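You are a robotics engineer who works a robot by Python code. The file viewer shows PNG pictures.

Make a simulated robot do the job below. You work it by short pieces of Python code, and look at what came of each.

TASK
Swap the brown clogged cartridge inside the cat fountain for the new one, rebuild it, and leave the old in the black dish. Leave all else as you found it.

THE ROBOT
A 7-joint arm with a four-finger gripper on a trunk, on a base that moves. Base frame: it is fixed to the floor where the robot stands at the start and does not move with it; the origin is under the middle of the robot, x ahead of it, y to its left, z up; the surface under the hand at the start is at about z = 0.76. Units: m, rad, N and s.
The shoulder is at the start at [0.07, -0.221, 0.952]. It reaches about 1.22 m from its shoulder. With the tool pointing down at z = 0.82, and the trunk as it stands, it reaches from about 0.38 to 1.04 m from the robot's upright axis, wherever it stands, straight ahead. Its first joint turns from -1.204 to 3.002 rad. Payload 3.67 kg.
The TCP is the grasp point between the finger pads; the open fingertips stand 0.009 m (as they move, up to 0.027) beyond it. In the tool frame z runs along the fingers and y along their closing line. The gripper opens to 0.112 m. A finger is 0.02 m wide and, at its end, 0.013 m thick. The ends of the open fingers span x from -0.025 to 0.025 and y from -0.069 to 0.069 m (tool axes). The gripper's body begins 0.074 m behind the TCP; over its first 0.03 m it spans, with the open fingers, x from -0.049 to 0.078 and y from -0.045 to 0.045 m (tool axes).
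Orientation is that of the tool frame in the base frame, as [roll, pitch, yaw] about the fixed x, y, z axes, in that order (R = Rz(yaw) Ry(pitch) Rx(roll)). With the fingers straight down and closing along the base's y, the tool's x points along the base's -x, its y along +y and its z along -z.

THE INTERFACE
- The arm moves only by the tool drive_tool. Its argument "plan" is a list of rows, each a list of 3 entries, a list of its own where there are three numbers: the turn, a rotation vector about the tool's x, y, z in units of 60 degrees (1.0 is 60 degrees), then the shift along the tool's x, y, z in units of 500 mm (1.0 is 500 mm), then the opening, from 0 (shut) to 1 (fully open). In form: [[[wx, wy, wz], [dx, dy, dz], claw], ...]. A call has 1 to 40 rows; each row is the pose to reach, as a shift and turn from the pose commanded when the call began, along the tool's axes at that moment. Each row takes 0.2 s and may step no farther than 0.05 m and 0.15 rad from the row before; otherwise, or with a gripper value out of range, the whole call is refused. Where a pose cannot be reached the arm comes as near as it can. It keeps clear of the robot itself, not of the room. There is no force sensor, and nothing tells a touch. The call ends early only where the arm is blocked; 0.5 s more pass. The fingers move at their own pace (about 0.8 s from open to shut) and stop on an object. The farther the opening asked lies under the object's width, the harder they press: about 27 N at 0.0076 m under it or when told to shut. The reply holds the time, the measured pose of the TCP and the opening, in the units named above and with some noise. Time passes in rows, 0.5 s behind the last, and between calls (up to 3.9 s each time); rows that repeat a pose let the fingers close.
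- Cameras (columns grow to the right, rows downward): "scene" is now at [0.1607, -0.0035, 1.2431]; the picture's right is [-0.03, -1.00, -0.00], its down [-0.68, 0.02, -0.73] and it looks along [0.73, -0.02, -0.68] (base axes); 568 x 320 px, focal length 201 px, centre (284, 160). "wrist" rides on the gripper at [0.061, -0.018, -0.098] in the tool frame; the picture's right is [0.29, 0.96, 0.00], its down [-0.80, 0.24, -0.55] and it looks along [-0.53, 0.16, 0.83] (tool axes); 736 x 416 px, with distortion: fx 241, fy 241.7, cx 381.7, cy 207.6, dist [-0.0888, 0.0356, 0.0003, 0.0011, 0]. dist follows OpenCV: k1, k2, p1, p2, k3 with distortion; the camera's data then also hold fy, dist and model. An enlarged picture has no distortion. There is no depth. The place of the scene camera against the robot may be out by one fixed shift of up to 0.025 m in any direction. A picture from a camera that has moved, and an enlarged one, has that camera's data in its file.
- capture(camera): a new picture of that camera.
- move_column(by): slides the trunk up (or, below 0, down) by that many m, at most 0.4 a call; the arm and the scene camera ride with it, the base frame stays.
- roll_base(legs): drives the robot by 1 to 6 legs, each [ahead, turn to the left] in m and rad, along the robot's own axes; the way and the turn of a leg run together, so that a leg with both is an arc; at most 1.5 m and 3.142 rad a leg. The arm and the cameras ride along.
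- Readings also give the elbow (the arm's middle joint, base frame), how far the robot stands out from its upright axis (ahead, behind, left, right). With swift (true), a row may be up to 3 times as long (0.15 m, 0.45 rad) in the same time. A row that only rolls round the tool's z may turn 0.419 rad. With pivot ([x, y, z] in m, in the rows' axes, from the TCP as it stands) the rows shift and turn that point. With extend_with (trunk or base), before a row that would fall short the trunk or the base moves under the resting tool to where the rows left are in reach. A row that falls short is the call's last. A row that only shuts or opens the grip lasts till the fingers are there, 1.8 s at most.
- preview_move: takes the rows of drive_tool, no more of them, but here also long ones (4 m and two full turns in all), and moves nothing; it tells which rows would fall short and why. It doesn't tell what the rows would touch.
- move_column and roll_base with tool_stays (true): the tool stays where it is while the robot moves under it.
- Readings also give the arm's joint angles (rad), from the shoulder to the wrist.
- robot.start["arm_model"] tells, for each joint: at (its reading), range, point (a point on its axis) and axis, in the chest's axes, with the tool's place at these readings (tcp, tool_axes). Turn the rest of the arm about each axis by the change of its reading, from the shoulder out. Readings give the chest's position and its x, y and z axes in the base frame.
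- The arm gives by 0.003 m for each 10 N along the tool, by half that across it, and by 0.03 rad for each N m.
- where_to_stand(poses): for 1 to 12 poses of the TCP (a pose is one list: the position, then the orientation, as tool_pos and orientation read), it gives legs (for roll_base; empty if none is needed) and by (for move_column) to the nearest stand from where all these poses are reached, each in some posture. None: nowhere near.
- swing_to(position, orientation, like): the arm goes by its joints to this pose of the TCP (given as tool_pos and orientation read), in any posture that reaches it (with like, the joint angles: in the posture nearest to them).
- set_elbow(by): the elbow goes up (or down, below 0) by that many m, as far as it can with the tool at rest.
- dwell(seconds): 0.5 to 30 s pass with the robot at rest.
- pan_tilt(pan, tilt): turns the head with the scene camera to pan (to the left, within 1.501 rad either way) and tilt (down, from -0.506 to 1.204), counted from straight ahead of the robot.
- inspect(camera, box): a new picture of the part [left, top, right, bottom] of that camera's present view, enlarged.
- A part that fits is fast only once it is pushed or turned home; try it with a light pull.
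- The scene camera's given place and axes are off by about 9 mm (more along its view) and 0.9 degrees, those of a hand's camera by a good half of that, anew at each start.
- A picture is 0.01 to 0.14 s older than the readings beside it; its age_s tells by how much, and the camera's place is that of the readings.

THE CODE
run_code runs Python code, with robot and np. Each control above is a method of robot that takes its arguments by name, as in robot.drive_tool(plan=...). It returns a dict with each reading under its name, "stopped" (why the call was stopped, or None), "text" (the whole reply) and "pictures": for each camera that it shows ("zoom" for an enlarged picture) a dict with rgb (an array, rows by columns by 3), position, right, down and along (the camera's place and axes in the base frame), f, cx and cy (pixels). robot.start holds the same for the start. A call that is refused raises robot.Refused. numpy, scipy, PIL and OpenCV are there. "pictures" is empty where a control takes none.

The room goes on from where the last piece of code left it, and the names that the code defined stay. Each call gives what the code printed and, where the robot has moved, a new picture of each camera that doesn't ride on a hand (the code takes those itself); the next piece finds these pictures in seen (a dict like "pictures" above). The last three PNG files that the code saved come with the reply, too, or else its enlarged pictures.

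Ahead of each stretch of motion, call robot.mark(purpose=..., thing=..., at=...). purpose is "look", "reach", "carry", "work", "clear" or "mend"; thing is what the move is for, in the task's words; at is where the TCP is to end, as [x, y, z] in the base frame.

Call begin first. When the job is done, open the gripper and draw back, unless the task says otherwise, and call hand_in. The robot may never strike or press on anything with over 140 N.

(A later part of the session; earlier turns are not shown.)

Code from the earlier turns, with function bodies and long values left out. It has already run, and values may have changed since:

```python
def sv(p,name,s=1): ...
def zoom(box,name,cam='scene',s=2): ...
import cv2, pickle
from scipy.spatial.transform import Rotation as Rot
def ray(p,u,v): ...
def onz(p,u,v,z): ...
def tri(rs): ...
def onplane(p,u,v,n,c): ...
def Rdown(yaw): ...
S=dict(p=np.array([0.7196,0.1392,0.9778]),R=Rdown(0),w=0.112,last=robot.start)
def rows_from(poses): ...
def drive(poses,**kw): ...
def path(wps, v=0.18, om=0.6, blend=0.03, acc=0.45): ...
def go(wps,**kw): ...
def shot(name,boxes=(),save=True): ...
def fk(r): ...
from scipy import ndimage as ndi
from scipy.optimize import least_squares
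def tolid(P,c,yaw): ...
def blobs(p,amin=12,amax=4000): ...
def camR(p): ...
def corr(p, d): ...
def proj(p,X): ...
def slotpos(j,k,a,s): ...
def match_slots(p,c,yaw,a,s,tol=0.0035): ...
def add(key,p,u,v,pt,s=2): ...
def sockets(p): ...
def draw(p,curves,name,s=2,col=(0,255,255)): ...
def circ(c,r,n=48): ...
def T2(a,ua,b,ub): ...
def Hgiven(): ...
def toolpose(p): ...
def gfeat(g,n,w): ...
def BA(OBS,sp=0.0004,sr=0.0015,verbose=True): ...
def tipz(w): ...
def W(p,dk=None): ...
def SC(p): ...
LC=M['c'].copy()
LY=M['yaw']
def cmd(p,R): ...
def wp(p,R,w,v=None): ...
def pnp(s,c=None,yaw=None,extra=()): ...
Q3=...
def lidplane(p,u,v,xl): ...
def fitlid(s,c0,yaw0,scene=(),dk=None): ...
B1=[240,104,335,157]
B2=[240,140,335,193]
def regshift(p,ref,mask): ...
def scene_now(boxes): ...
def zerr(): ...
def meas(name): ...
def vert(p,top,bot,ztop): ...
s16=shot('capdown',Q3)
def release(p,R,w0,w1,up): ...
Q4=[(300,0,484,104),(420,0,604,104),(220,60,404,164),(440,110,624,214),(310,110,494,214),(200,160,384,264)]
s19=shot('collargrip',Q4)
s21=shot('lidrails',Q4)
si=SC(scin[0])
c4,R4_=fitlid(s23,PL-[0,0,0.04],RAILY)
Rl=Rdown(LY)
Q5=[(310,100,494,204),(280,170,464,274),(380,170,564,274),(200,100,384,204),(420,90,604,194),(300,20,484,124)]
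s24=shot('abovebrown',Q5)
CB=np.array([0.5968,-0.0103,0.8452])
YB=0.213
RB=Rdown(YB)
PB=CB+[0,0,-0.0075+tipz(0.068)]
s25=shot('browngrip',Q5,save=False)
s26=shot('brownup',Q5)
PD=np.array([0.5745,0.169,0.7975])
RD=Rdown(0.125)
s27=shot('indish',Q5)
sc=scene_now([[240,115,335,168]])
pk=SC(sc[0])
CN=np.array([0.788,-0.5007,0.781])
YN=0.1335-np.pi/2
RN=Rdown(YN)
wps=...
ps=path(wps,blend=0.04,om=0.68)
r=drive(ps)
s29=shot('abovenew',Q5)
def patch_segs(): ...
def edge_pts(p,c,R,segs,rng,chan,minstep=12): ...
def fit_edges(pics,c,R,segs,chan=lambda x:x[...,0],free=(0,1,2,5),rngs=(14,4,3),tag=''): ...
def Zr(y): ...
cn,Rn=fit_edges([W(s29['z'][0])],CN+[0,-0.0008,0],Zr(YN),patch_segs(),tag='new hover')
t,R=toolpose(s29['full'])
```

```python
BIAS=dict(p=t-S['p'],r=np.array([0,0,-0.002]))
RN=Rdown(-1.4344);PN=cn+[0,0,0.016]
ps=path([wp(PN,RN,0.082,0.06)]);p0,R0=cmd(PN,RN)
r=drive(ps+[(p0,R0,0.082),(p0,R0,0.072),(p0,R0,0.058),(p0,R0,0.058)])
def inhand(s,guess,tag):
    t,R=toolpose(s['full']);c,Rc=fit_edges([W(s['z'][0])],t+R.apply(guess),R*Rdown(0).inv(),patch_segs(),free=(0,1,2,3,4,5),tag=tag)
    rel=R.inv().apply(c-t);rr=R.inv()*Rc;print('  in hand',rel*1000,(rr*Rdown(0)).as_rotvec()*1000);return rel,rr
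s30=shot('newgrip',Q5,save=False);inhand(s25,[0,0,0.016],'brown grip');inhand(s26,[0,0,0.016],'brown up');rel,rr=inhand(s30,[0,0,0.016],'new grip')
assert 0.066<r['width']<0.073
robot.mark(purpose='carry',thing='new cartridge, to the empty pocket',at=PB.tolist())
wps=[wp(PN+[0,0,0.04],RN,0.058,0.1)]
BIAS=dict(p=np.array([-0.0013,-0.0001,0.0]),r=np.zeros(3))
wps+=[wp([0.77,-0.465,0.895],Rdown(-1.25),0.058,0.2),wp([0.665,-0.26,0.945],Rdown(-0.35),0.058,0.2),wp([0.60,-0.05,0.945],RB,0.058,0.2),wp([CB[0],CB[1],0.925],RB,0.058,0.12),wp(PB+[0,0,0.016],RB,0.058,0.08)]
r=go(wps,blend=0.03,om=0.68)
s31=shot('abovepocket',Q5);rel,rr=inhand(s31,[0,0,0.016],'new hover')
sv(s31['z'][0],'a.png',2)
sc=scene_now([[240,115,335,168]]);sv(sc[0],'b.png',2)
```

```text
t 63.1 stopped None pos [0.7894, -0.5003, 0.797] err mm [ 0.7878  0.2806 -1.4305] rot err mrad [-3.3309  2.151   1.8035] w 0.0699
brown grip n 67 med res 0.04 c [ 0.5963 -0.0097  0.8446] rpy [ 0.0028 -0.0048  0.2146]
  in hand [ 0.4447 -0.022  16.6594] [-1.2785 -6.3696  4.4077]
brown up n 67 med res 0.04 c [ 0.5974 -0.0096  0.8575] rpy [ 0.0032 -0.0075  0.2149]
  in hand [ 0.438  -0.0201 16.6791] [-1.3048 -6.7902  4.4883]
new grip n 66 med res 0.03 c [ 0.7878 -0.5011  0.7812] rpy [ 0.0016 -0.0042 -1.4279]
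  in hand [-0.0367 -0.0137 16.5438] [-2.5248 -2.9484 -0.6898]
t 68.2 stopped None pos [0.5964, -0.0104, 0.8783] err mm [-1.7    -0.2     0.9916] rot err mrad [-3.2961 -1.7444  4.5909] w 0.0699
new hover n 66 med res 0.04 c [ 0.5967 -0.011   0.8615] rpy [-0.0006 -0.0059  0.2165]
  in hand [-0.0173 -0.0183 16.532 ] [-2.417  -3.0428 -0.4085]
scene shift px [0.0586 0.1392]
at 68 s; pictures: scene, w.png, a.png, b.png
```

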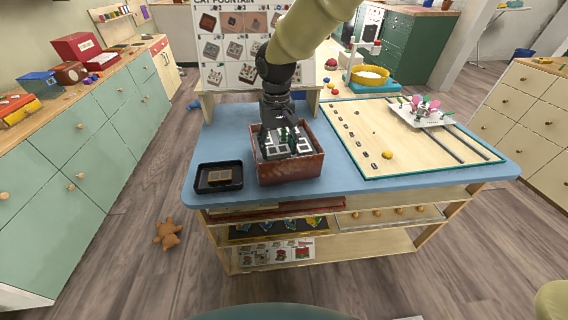

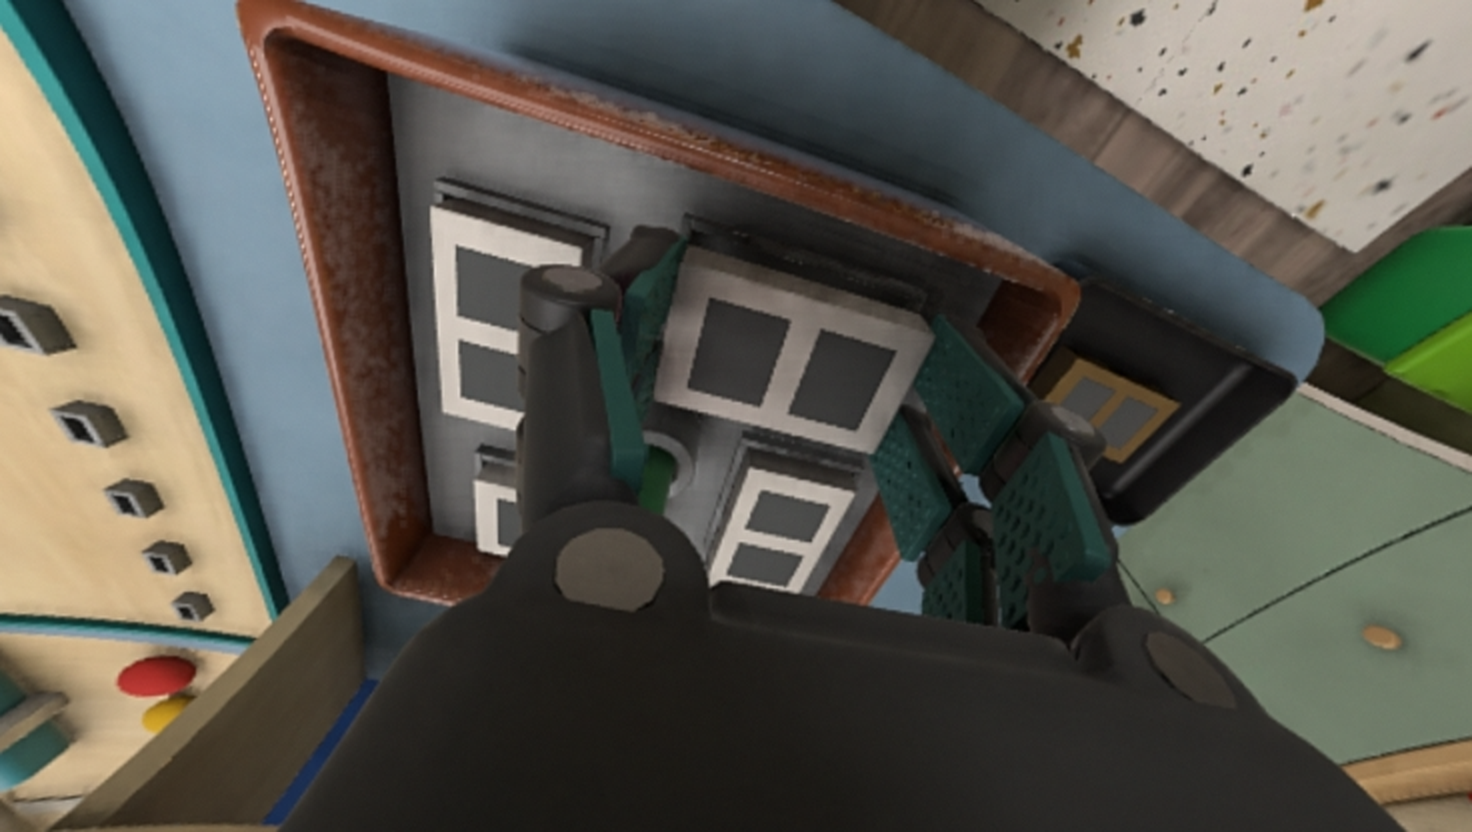

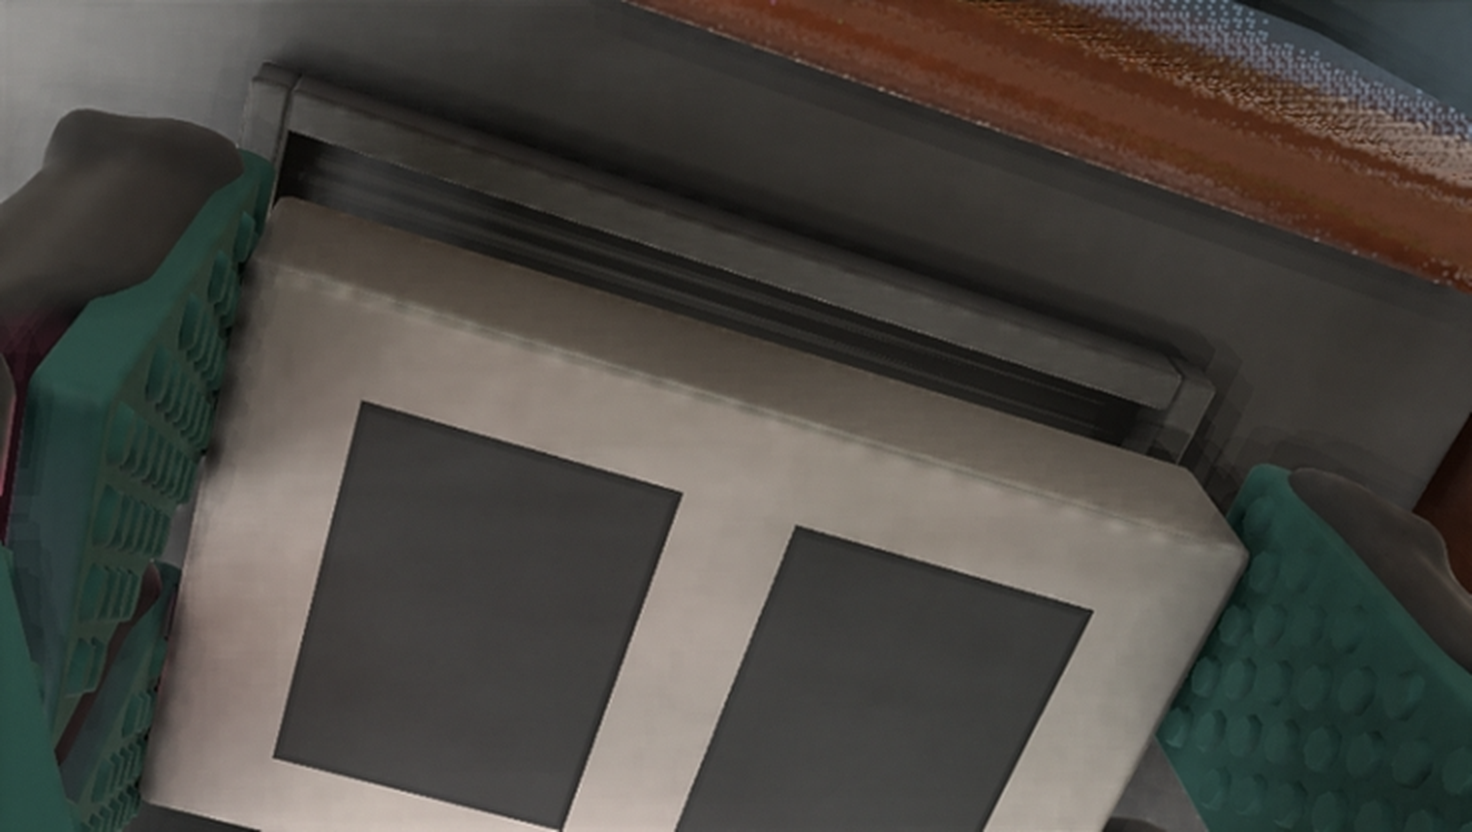

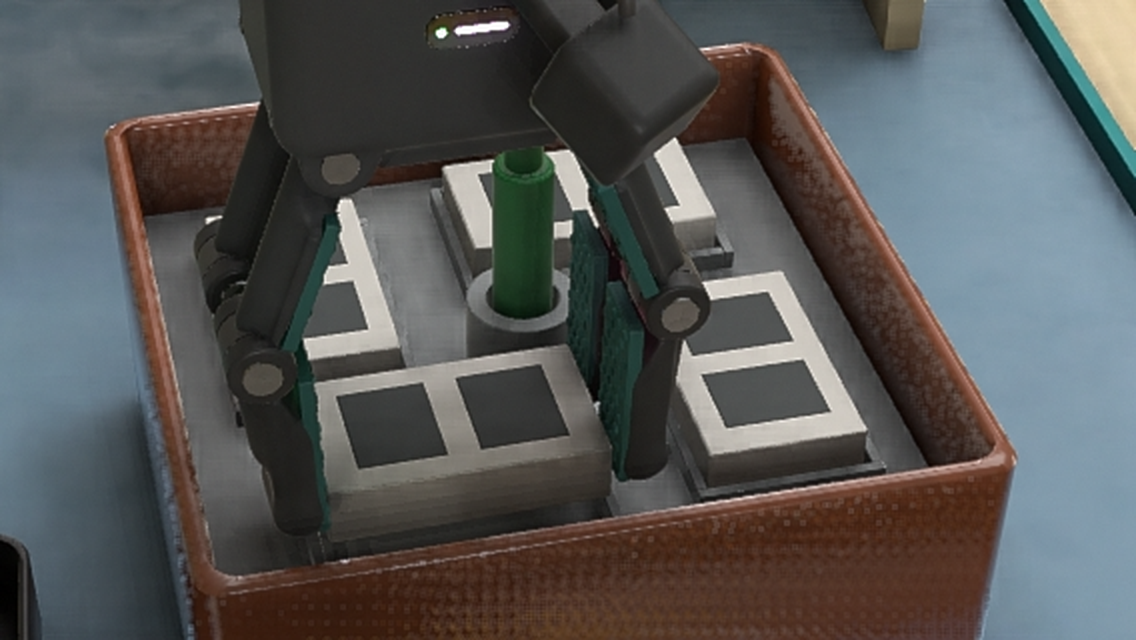

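```python
wz=W(s31['z'][0]);t,R=toolpose(s31['full']);ch=t+R.apply(rel);yh=(R*rr).as_euler('xyz')[2]
for zt in (0.835,0.836):
    q=np.array([onz(wz,u/2-.25,v/2-.25,zt) for u,v in [(289,130),(1161,410),(251,80),(1216,391)]])
    print(zt,(tolid(q,ch,yh)[:,:2]*1000).round(2).tolist())
q=np.array([onz(wz,u/2-.25,v/2-.25,ch[2]-0.015) for u,v in [(279,196),(1186,467)]]);print('cart bottom',(tolid(q,ch,yh)[:,:2]*1000).round(2).tolist())
q=np.array([onz(pk,u/2-.25,v/2-.25,0.8355) for u,v in [(299,459),(573,417),(287,453),(581,409),(323,560),(611,514)]]);print('scene pocket',(tolid(q,CB,YB)[:,:2]*1000).round(2).tolist())
cs,Rs=fit_edges([SC(sc[0])],ch,Zr(yh),patch_segs(),free=(0,1,5),tag='scene held')
print(ch,yh,S['p'],(t-S['p'])*1000)
```

```text
0.835 [[-22.29, -35.9], [-21.56, 34.96], [-24.88, -39.25], [-24.23, 38.41]]
0.836 [[-22.55, -35.83], [-21.82, 34.54], [-25.12, -39.16], [-24.47, 37.97]]
cart bottom [[-20.76, -34.8], [-21.08, 33.95]]
scene pocket [[20.94, 35.1], [20.6, -36.85], [23.96, 37.66], [23.24, -39.71], [-17.29, 36.02], [-17.78, -36.39]]
scene held n 80 med res 0.03 c [ 0.5957 -0.0104  0.8615] rpy [0.     0.     0.2175]
[ 0.5967 -0.011   0.8615] 0.21650864393395786 [ 0.5981 -0.0102  0.8773] [-1.4396 -0.7623  0.7158]
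at 68 s; pictures: none, as the robot has not moved
```

```python
pc=S['p'].copy();Rc=Zr(-0.012)*S['R'];dxy=Zr(YB).apply([-0.0002,-0.0003,0])
robot.mark(purpose='work',thing='new cartridge, pressed into its pocket',at=[CB[0],CB[1],0.8613])
r=go([(pc+dxy+[0,0,-0.006],Rc,0.058,0.03),(pc+dxy+[0,0,-0.0195],Rc,0.058,0.018)],blend=0.002)
s32=shot('pressed',Q5);rel2,rr2=inhand(s32,[0,0,0.0165],'pressed')
sc=scene_now([[240,115,335,168]]);sv(sc[0],'b.png',2);sv(s32['z'][0],'a.png',2)
cs,Rs=fit_edges([SC(sc[0])],CB,Zr(0.207),patch_segs(),free=(0,1,2,5),tag='scene seated')
cs0,Rs0=fit_edges([si],CB,Zr(0.213),patch_segs(),free=(0,1,2,5),tag='scene old')
```

```text
t 69.3 stopped None pos [0.5978, -0.0095, 0.862] err mm [-0.1679  1.0355  4.1916] rot err mrad [-1.5607 -0.3177 -0.4073] w 0.0699
pressed n 66 med res 0.03 c [ 0.5973 -0.0107  0.8463] rpy [ 0.0007 -0.006   0.2033]
  in hand [-0.0279 -0.018  16.5512] [-2.6533 -3.6136 -0.5249]
scene shift px [-0.2646  0.2937]
scene seated n 80 med res 0.02 c [ 0.5973 -0.0107  0.8449] rpy [0.     0.     0.2016]
scene old n 80 med res 0.22 c [ 0.5928 -0.0104  0.8486] rpy [0.     0.     0.2137]
at 69 s; pictures: scene, w.png, b.png, a.png
```

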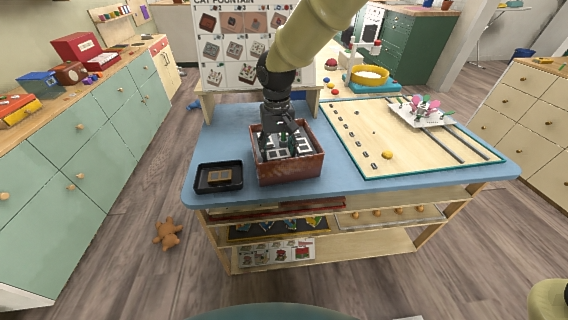

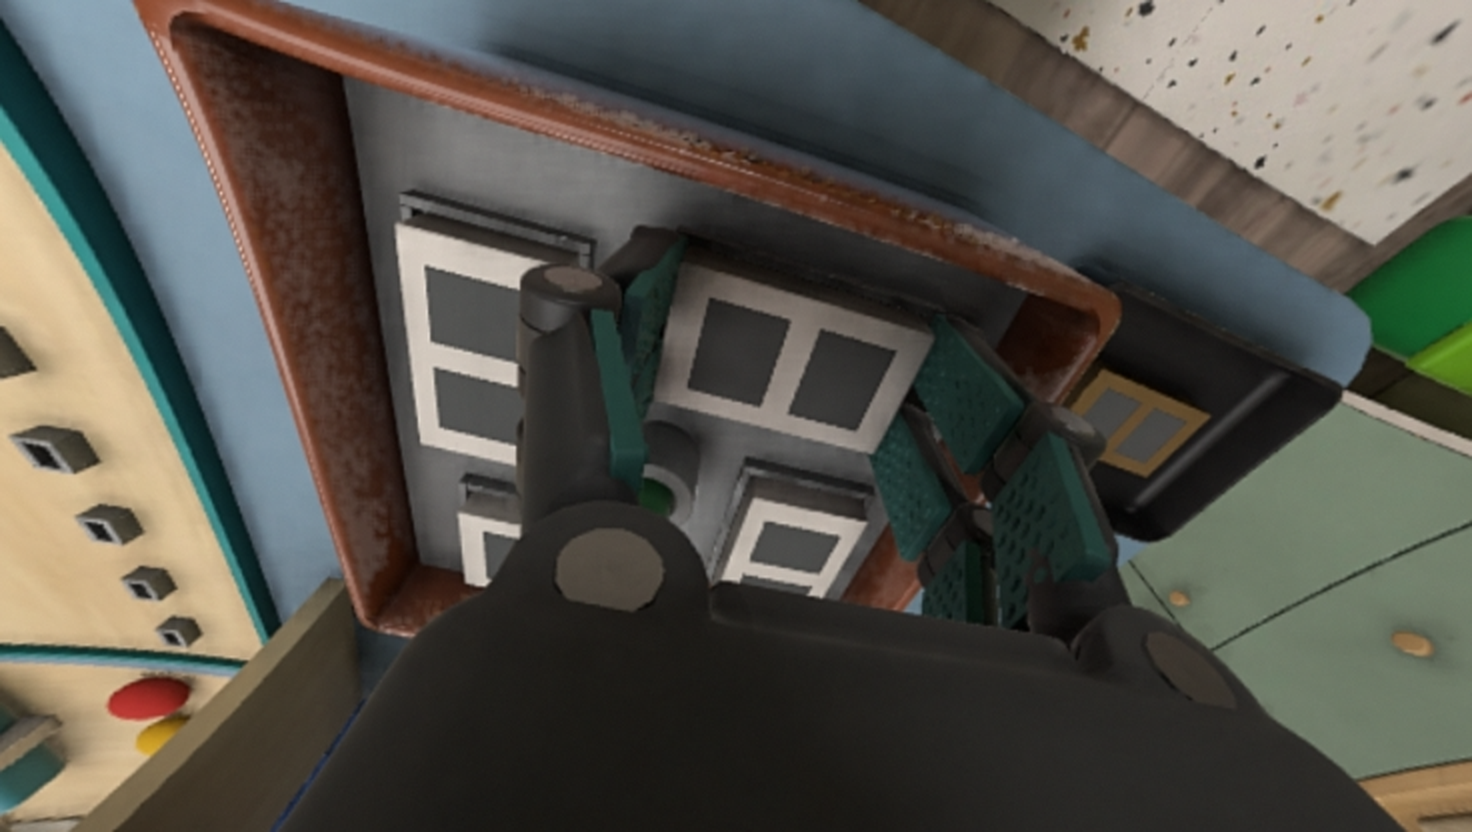

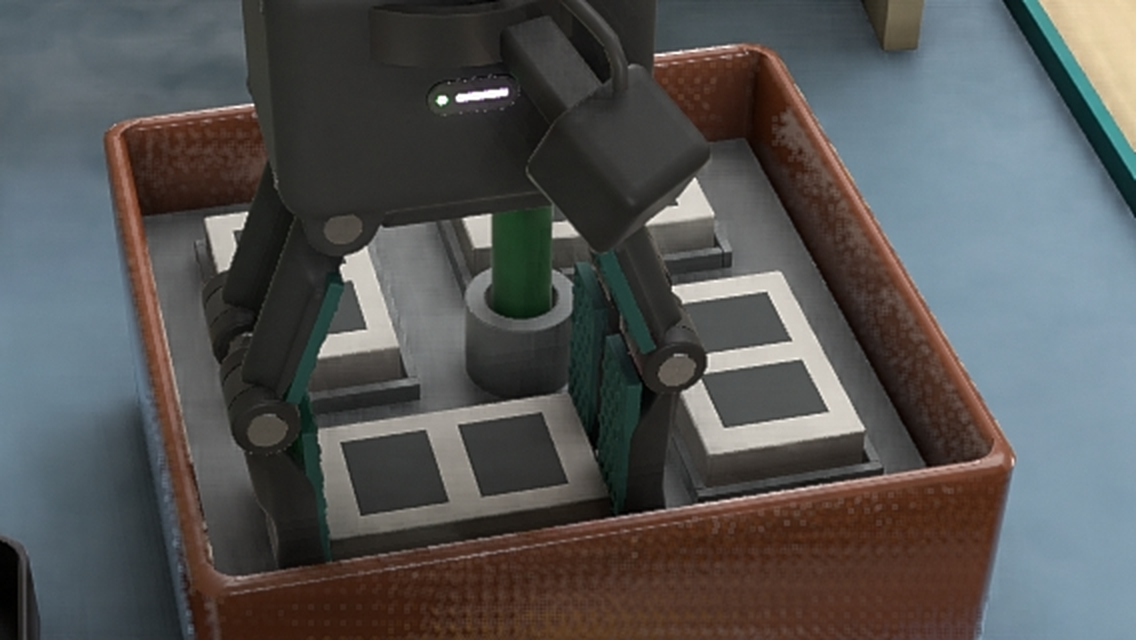

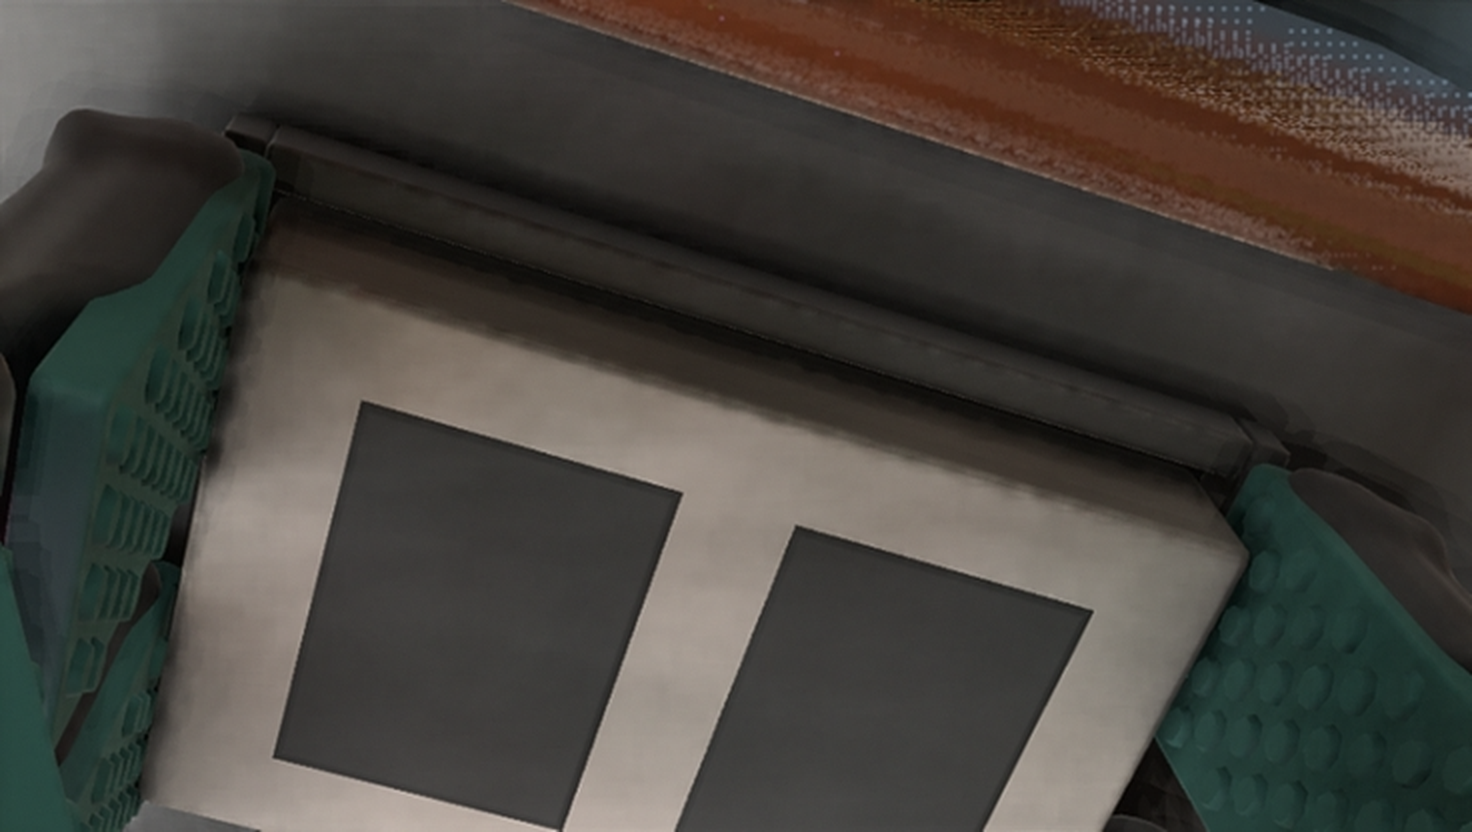

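```python
robot.mark(purpose='clear',thing='new cartridge',at=[CB[0],CB[1],0.93])
p0=S['p']+[0,0,0.004];R0=S['R'];S0=dict(S);S['p']=p0;S['w']=0.082
ps=path([(p0+[0,0,0.075],R0,0.082,0.12)]);S.update(S0)
r=drive([(p0,R0,0.058),(p0,R0,0.074),(p0,R0,0.082)]+ps)
s33=shot('cartleft',[(310,90,494,194),(270,160,454,264),(200,60,384,164),(330,160,514,264)])
sv(s33['z'][0],'a.png',1.5)
BIAS=dict(p=np.array([-0.0003,-0.0006,0.0]),r=np.zeros(3))
LR=c4.copy();YR=0.1405;RR=Rdown(YR)
robot.mark(purpose='reach',thing='lid of the fountain, by its collar',at=(LR+[0,0,0.04]).tolist())
r=go([wp([0.61,-0.10,0.955],Rl,0.082,0.2),wp([0.74,-0.37,0.945],Rdown(0.17),0.038,0.24),wp([LR[0]-0.005,LR[1]+0.008,0.915],RR,0.038,0.22),wp(LR+[0,0,0.105],RR,0.038,0.12),wp(LR+[0,0,0.073],RR,0.038,0.08)],blend=0.03)
s34=shot('abovecollar2',Q3,save=False)
c5,R5_=fitlid(s34,LR,YR);t,R=toolpose(s34['full']);print(t,'rel',R.inv().apply(c5-t)*1000,'bias',(t-S['p'])*1000,(R*S['R'].inv()).as_rotvec()*1000,R5_.as_euler('xyz'))
sc=scene_now([[240,115,335,168]]);sv(sc[0],'b.png',2)
```

```text
t 71.6 stopped None pos [0.5962, -0.0111, 0.9368] err mm [-1.7679 -0.5645 -0.0084] rot err mrad [0.5806 0.1188 1.5927] w 0.0823
t 76.3 stopped None pos [0.9234, -0.6426, 0.858] err mm [-0.2924 -0.6315 -1.6451] rot err mrad [ 2.8505 -1.6114  4.0952] w 0.0374
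lid fit n 18 rms 0.3 c [ 0.9231 -0.642   0.7876] vs home mm [ 138.8037 -653.3904  -75.2738] rot [  0.5753   3.6318 -58.5447]
[ 0.9225 -0.6425  0.8596] rel [-0.513   0.1427 71.9895] bias [-1.1819 -0.5254 -0.0821] [ 4.0098 -0.9653  6.0527] [0.0011 0.0035 0.1447]
scene shift px [-1.0404  0.5371]
at 76 s; pictures: scene, w.png, a.png, b.png
```

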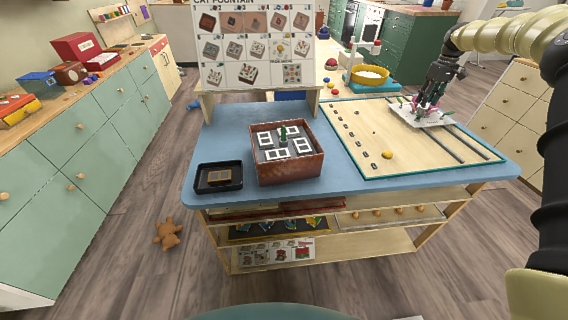

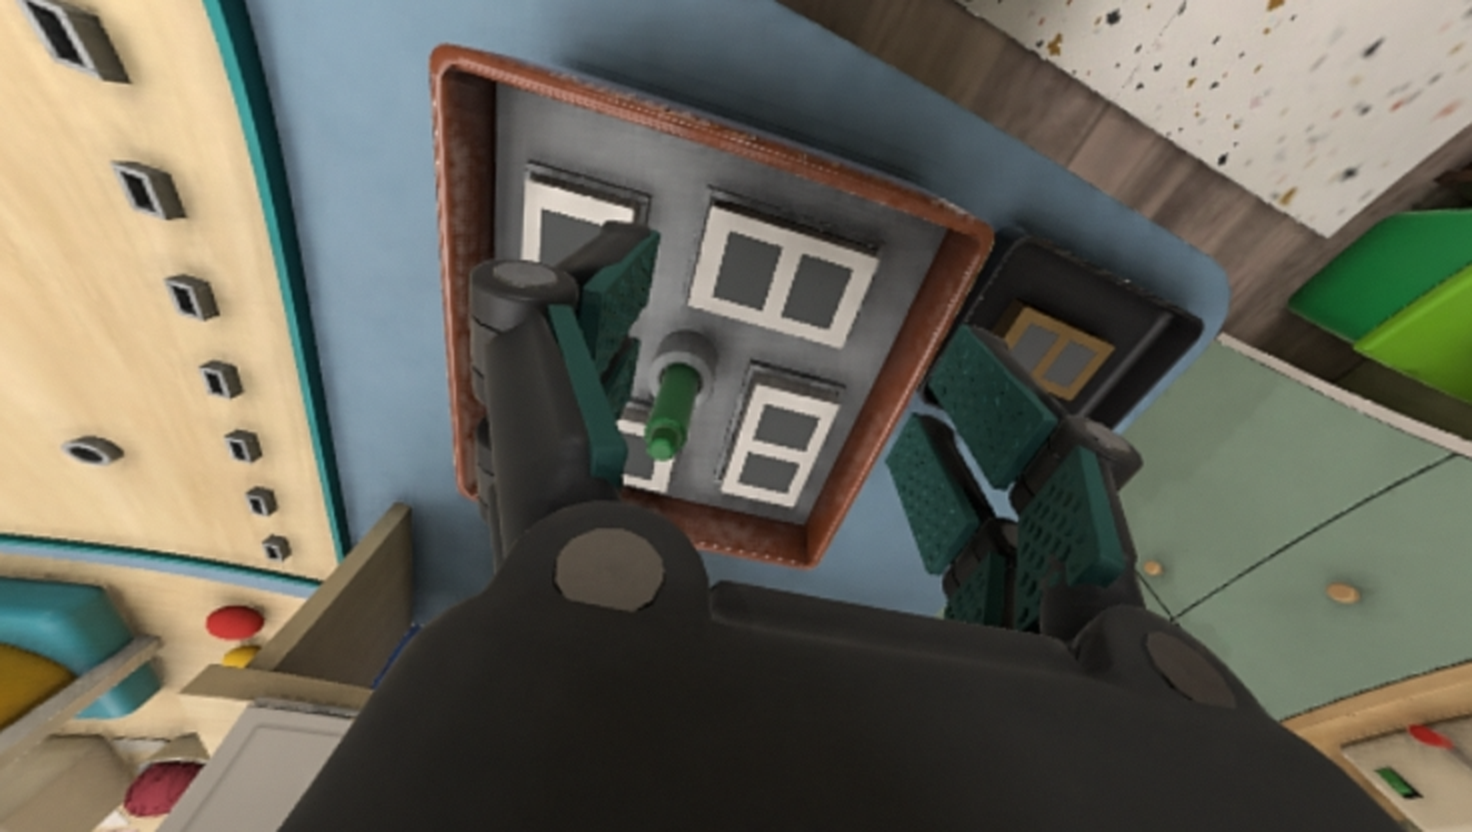

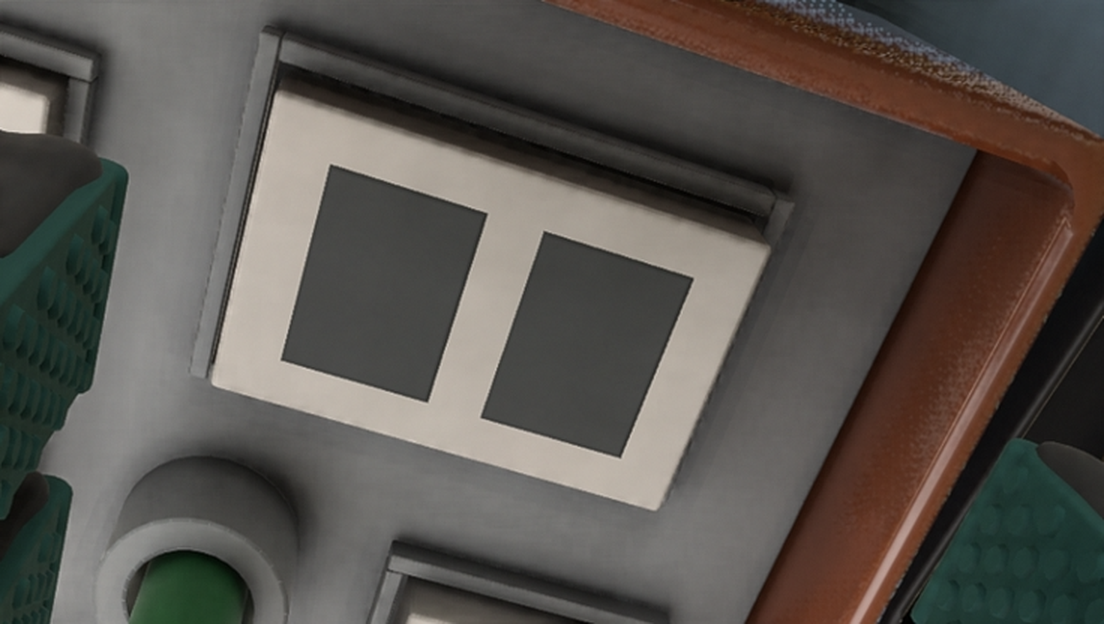

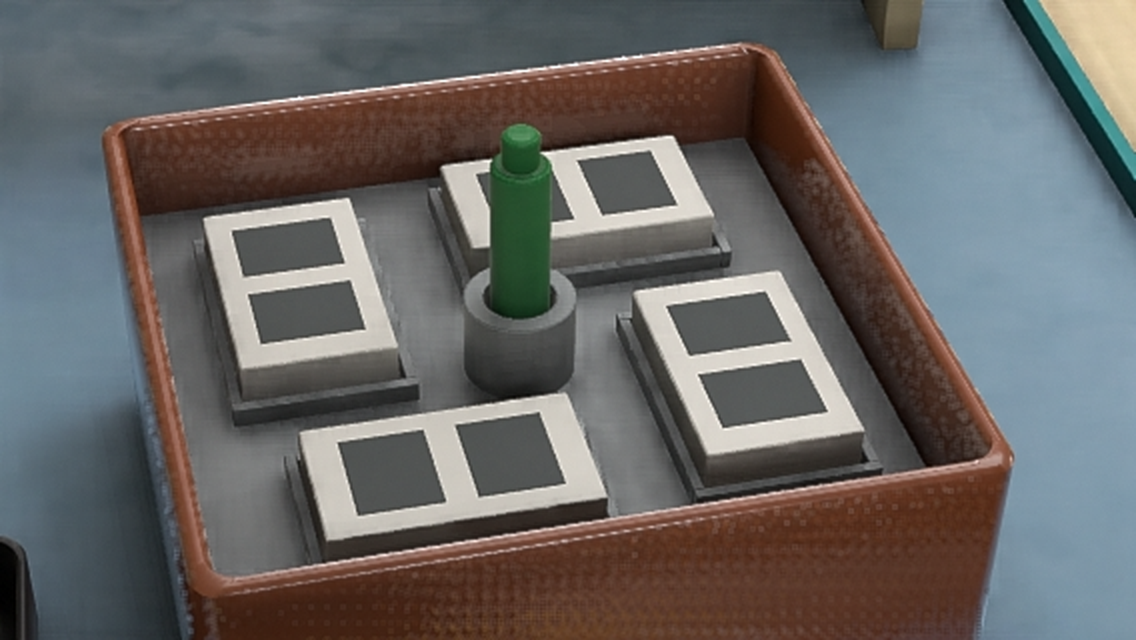

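```python
pc=S['p']+(c5-t)+[0,0,0.040];Rc=S['R']
ps=path([(pc,Rc,0.038,0.05)])
r=drive(ps+[(pc,Rc,0.038),(pc,Rc,0.031),(pc,Rc,0.020),(pc,Rc,0.020)])
def lidinhand(s,tag):
    t,R=toolpose(s['full']);c,Rr=fitlid(s,t+R.apply([0,0,0.04]),(R*Rdown(0).inv()).as_euler('xyz')[2])
    rel=R.inv().apply(c-t);rr=R.inv()*Rr;print(tag,'lid in hand',rel*1000,(rr*Rdown(0)).as_rotvec()*1000);return rel,rr
lidinhand(s19,'first grip');lidinhand(s21,'first carry')
s35=shot('collargrip2',Q4,save=False);rel,rr=lidinhand(s35,'grip2')
assert 0.023<r['width']<0.03
BIAS=dict(p=np.array([-0.0011,-0.0007,0.0]),r=np.zeros(3))
PG=LC+[0,0,0.040];Rl=Rdown(LY)
robot.mark(purpose='carry',thing='lid of the fountain, back onto the basin',at=PG.tolist())
r=go([(pc+[0,0,0.045],Rc,0.020,0.1),wp([0.86,-0.56,0.91],Rdown(0.15),0.020,0.2),wp([0.69,-0.33,0.975],Rdown(0.18),0.020,0.2),wp([LC[0],LC[1]-0.02,0.98],Rl,0.020,0.2),wp([LC[0],LC[1],0.975],Rl,0.020,0.08),wp(PG+[0,0,0.052],Rl,0.020,0.05)],blend=0.025,acc=0.35)
s36=shot('lidhover',Q4);rel,rr=lidinhand(s36,'hover')
sc=scene_now([[240,90,335,143],[240,125,335,178]]);ch,Rh=fitlid(dict(z=[]),LC+[0,0,0.052],LY,scene=sc);sv(sc[1],'a.png',2)
wz=W(s33['z'][1]);sv(s33['z'][1],'b.png',2)
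```

```text
t 78.7 stopped None pos [0.9242, -0.6414, 0.8272] err mm [-0.0477  0.0636 -0.4576] rot err mrad [4.5461 0.6525 4.0926] w 0.0259
lid fit n 12 rms 0.36 c [ 0.6549 -0.0296  0.8632] vs home mm [-0.1467  0.5613  0.374 ] rot [-0.7072  5.6347  2.5318]
first grip lid in hand [-0.0745 -0.0249 40.0508] [ 2.0952  7.7595 -4.1532]
lid fit n 13 rms 0.34 c [ 0.9233 -0.6428  0.7876] vs home mm [ 138.8376 -654.2185  -75.2103] rot [  0.1019   4.6276 -58.3398]
first carry lid in hand [-0.0635  0.0193 39.9791] [-0.3048  6.3654 -4.1371]
lid fit n 12 rms 0.32 c [ 0.9239 -0.6424  0.7861] vs home mm [ 139.556  -653.9721  -76.704 ] rot [  0.73     4.9979 -60.3396]
grip2 lid in hand [ 0.071  -0.0682 40.3094] [4.3551 5.6332 1.0192]
t 84.2 stopped None pos [0.6555, -0.0302, 0.9549] err mm [-0.8055 -0.8231  0.0508] rot err mrad [-0.5804 -0.12    1.3024] w 0.0259
lid fit n 12 rms 0.34 c [ 0.6556 -0.0305  0.9152] vs home mm [ 0.3303 -0.4616 52.307 ] rot [-5.7824  3.9217  0.5391]
hover lid in hand [ 0.0415 -0.0778 40.3165] [4.5441 6.3016 0.9672]
scene shift px [-0.3059 -0.294 ]
lid fit n 22 rms 0.1 c [ 0.6547 -0.0309  0.9152] vs home mm [-0.6605 -0.7491 52.3012] rot [-5.2228  0.4752 -0.1129]
at 84 s; pictures: scene, w.png, a.png, b.png
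```

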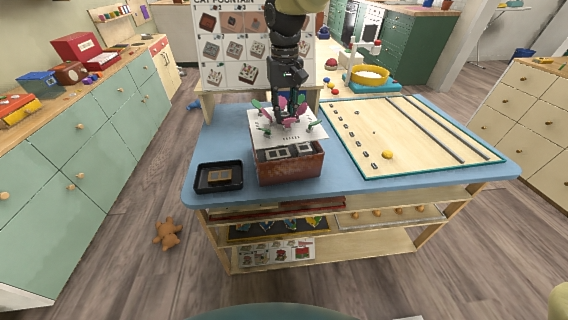

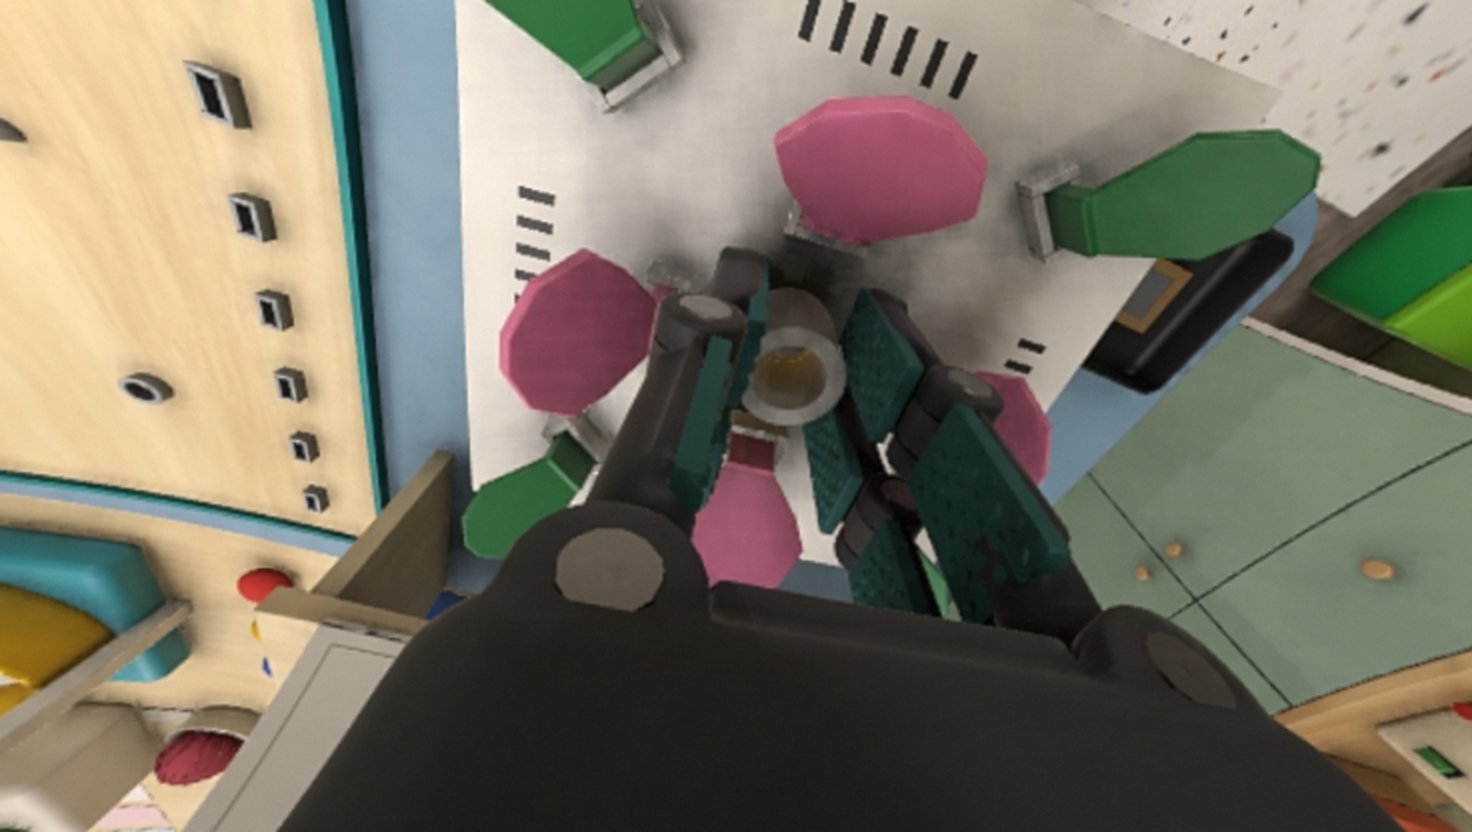

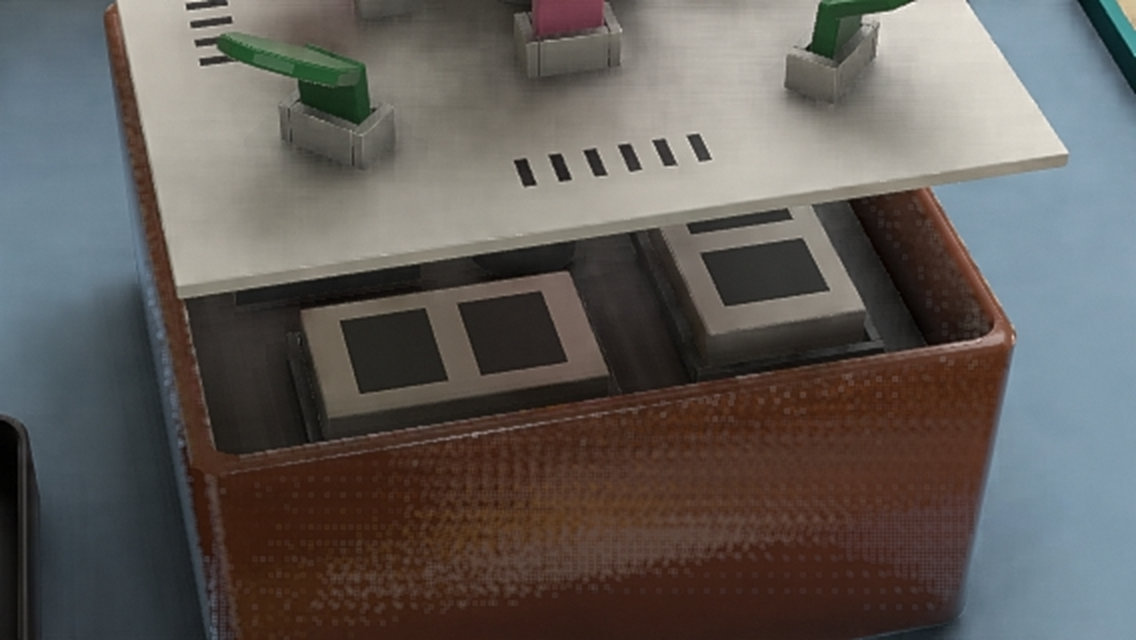

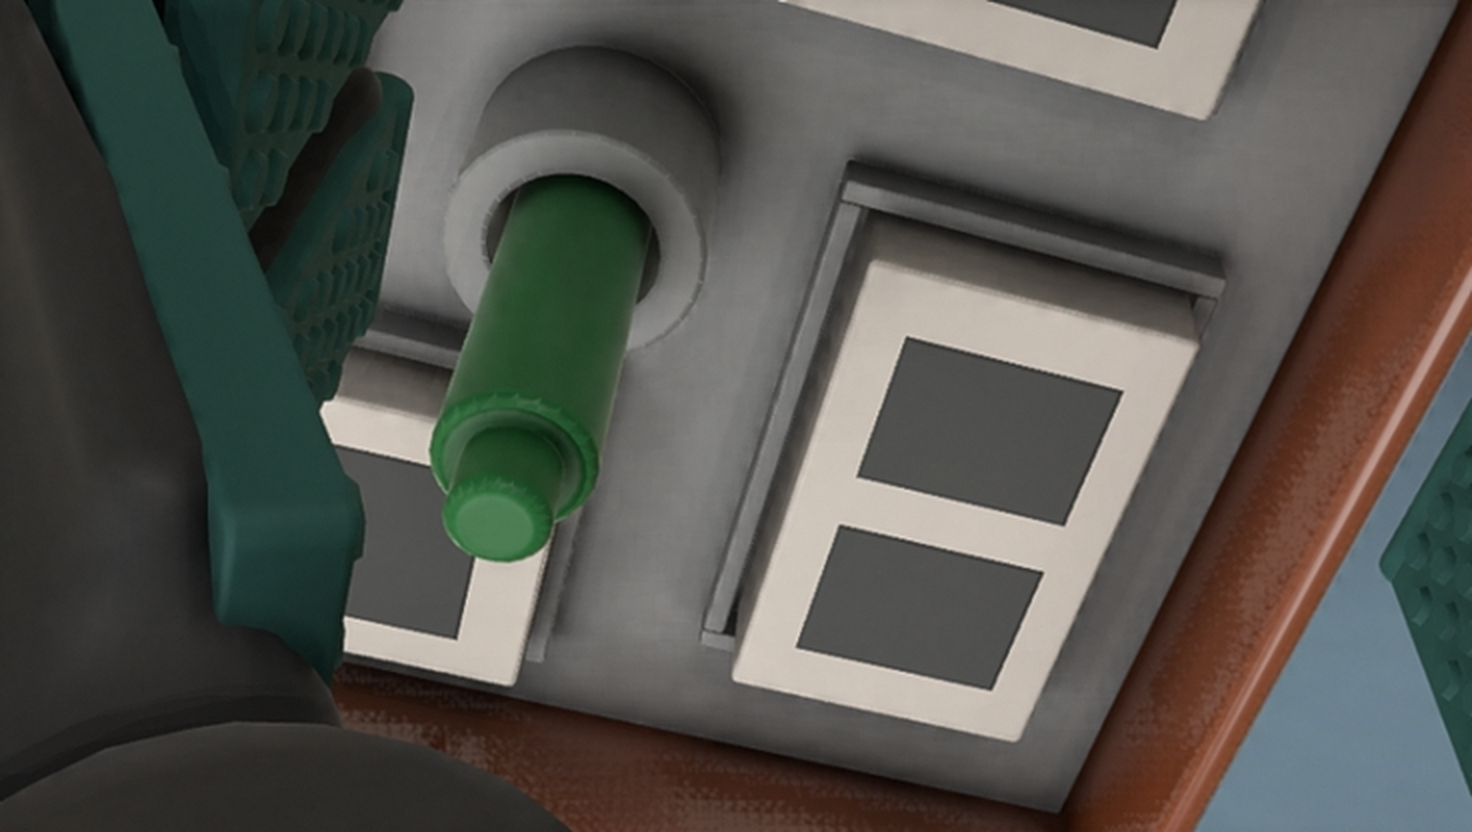

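```python
X,e=T2(wz,(495,523),pk,(524,131));TIP=X;print('tip',X,tolid(X,LC,LY)*1000,e)
pc=S['p']+Zr(LY).apply([0.0002,0.0011,0]);Rc=S['R']
r=go([(pc+[0,0,-0.006],Rc,0.020,0.03),(pc+[0,0,-0.029],Rc,0.020,0.04)],blend=0.004)
e=zerr();sc=scene_now([[240,96,335,149],B2]);ch,Rh=fitlid(dict(z=[]),LC+[0,0,0.0233],LY,scene=sc)
off=tolid(ch,LC,LY)
if abs(off[2]-0.0233)<0.0015:
    robot.mark(purpose='work',thing='lid of the fountain, pressed onto the basin',at=PG.tolist())
    d=Zr(LY).apply([np.clip(-off[0],-.001,.001)*0.5,np.clip(0.0003-off[1],-.001,.001),0])
    r=go([(S['p']+d+[0,0,-0.014],Rc,0.020,0.04),(S['p']+d+[0,0,-off[2]-0.003],Rc,0.020,0.02)],blend=0.003)
    s37=shot('lidhome',Q4)
    sc=scene_now([B1,B2]);LC6,RL6=fitlid(dict(z=[]),LC,LY,scene=sc)
sv(sc[0],'a.png',2);sv(sc[1],'b.png',2)
```

```text
tip [ 0.6561 -0.0299  0.9026] [ 0.8734  0.0249 39.7198] [5.9070097279650334e-05, 5.907009727956753e-05]
t 85.5 stopped None pos [0.6565, -0.028, 0.9258] err mm [ 0.2207  0.2592 -0.0492] rot err mrad [-0.5804 -0.12    1.3024] w 0.0259
   cam tool in lid [-0.2865  0.7065 63.5156] [-0.024  -2.9465  3.8209] z lag mm 0.23
scene shift px [-0.4419 -0.3082]
lid fit n 21 rms 0.1 c [ 0.6557 -0.0294  0.8865] vs home mm [ 0.6404  0.5719 23.6756] rot [-5.0207  0.0421 -0.2511]
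t 86.9 stopped None pos [0.6566, -0.0288, 0.9024] err mm [ 0.5794 -0.2098  3.2263] rot err mrad [-0.1753 -2.0786  1.3018] w 0.0259
scene shift px [-0.1334 -0.2926]
lid fit n 21 rms 0.11 c [ 0.6559 -0.0297  0.8629] vs home mm [0.7581 0.2463 0.0294] rot [-0.0816  1.0837  1.3244]
at 87 s; pictures: scene, w.png, a.png, b.png
```

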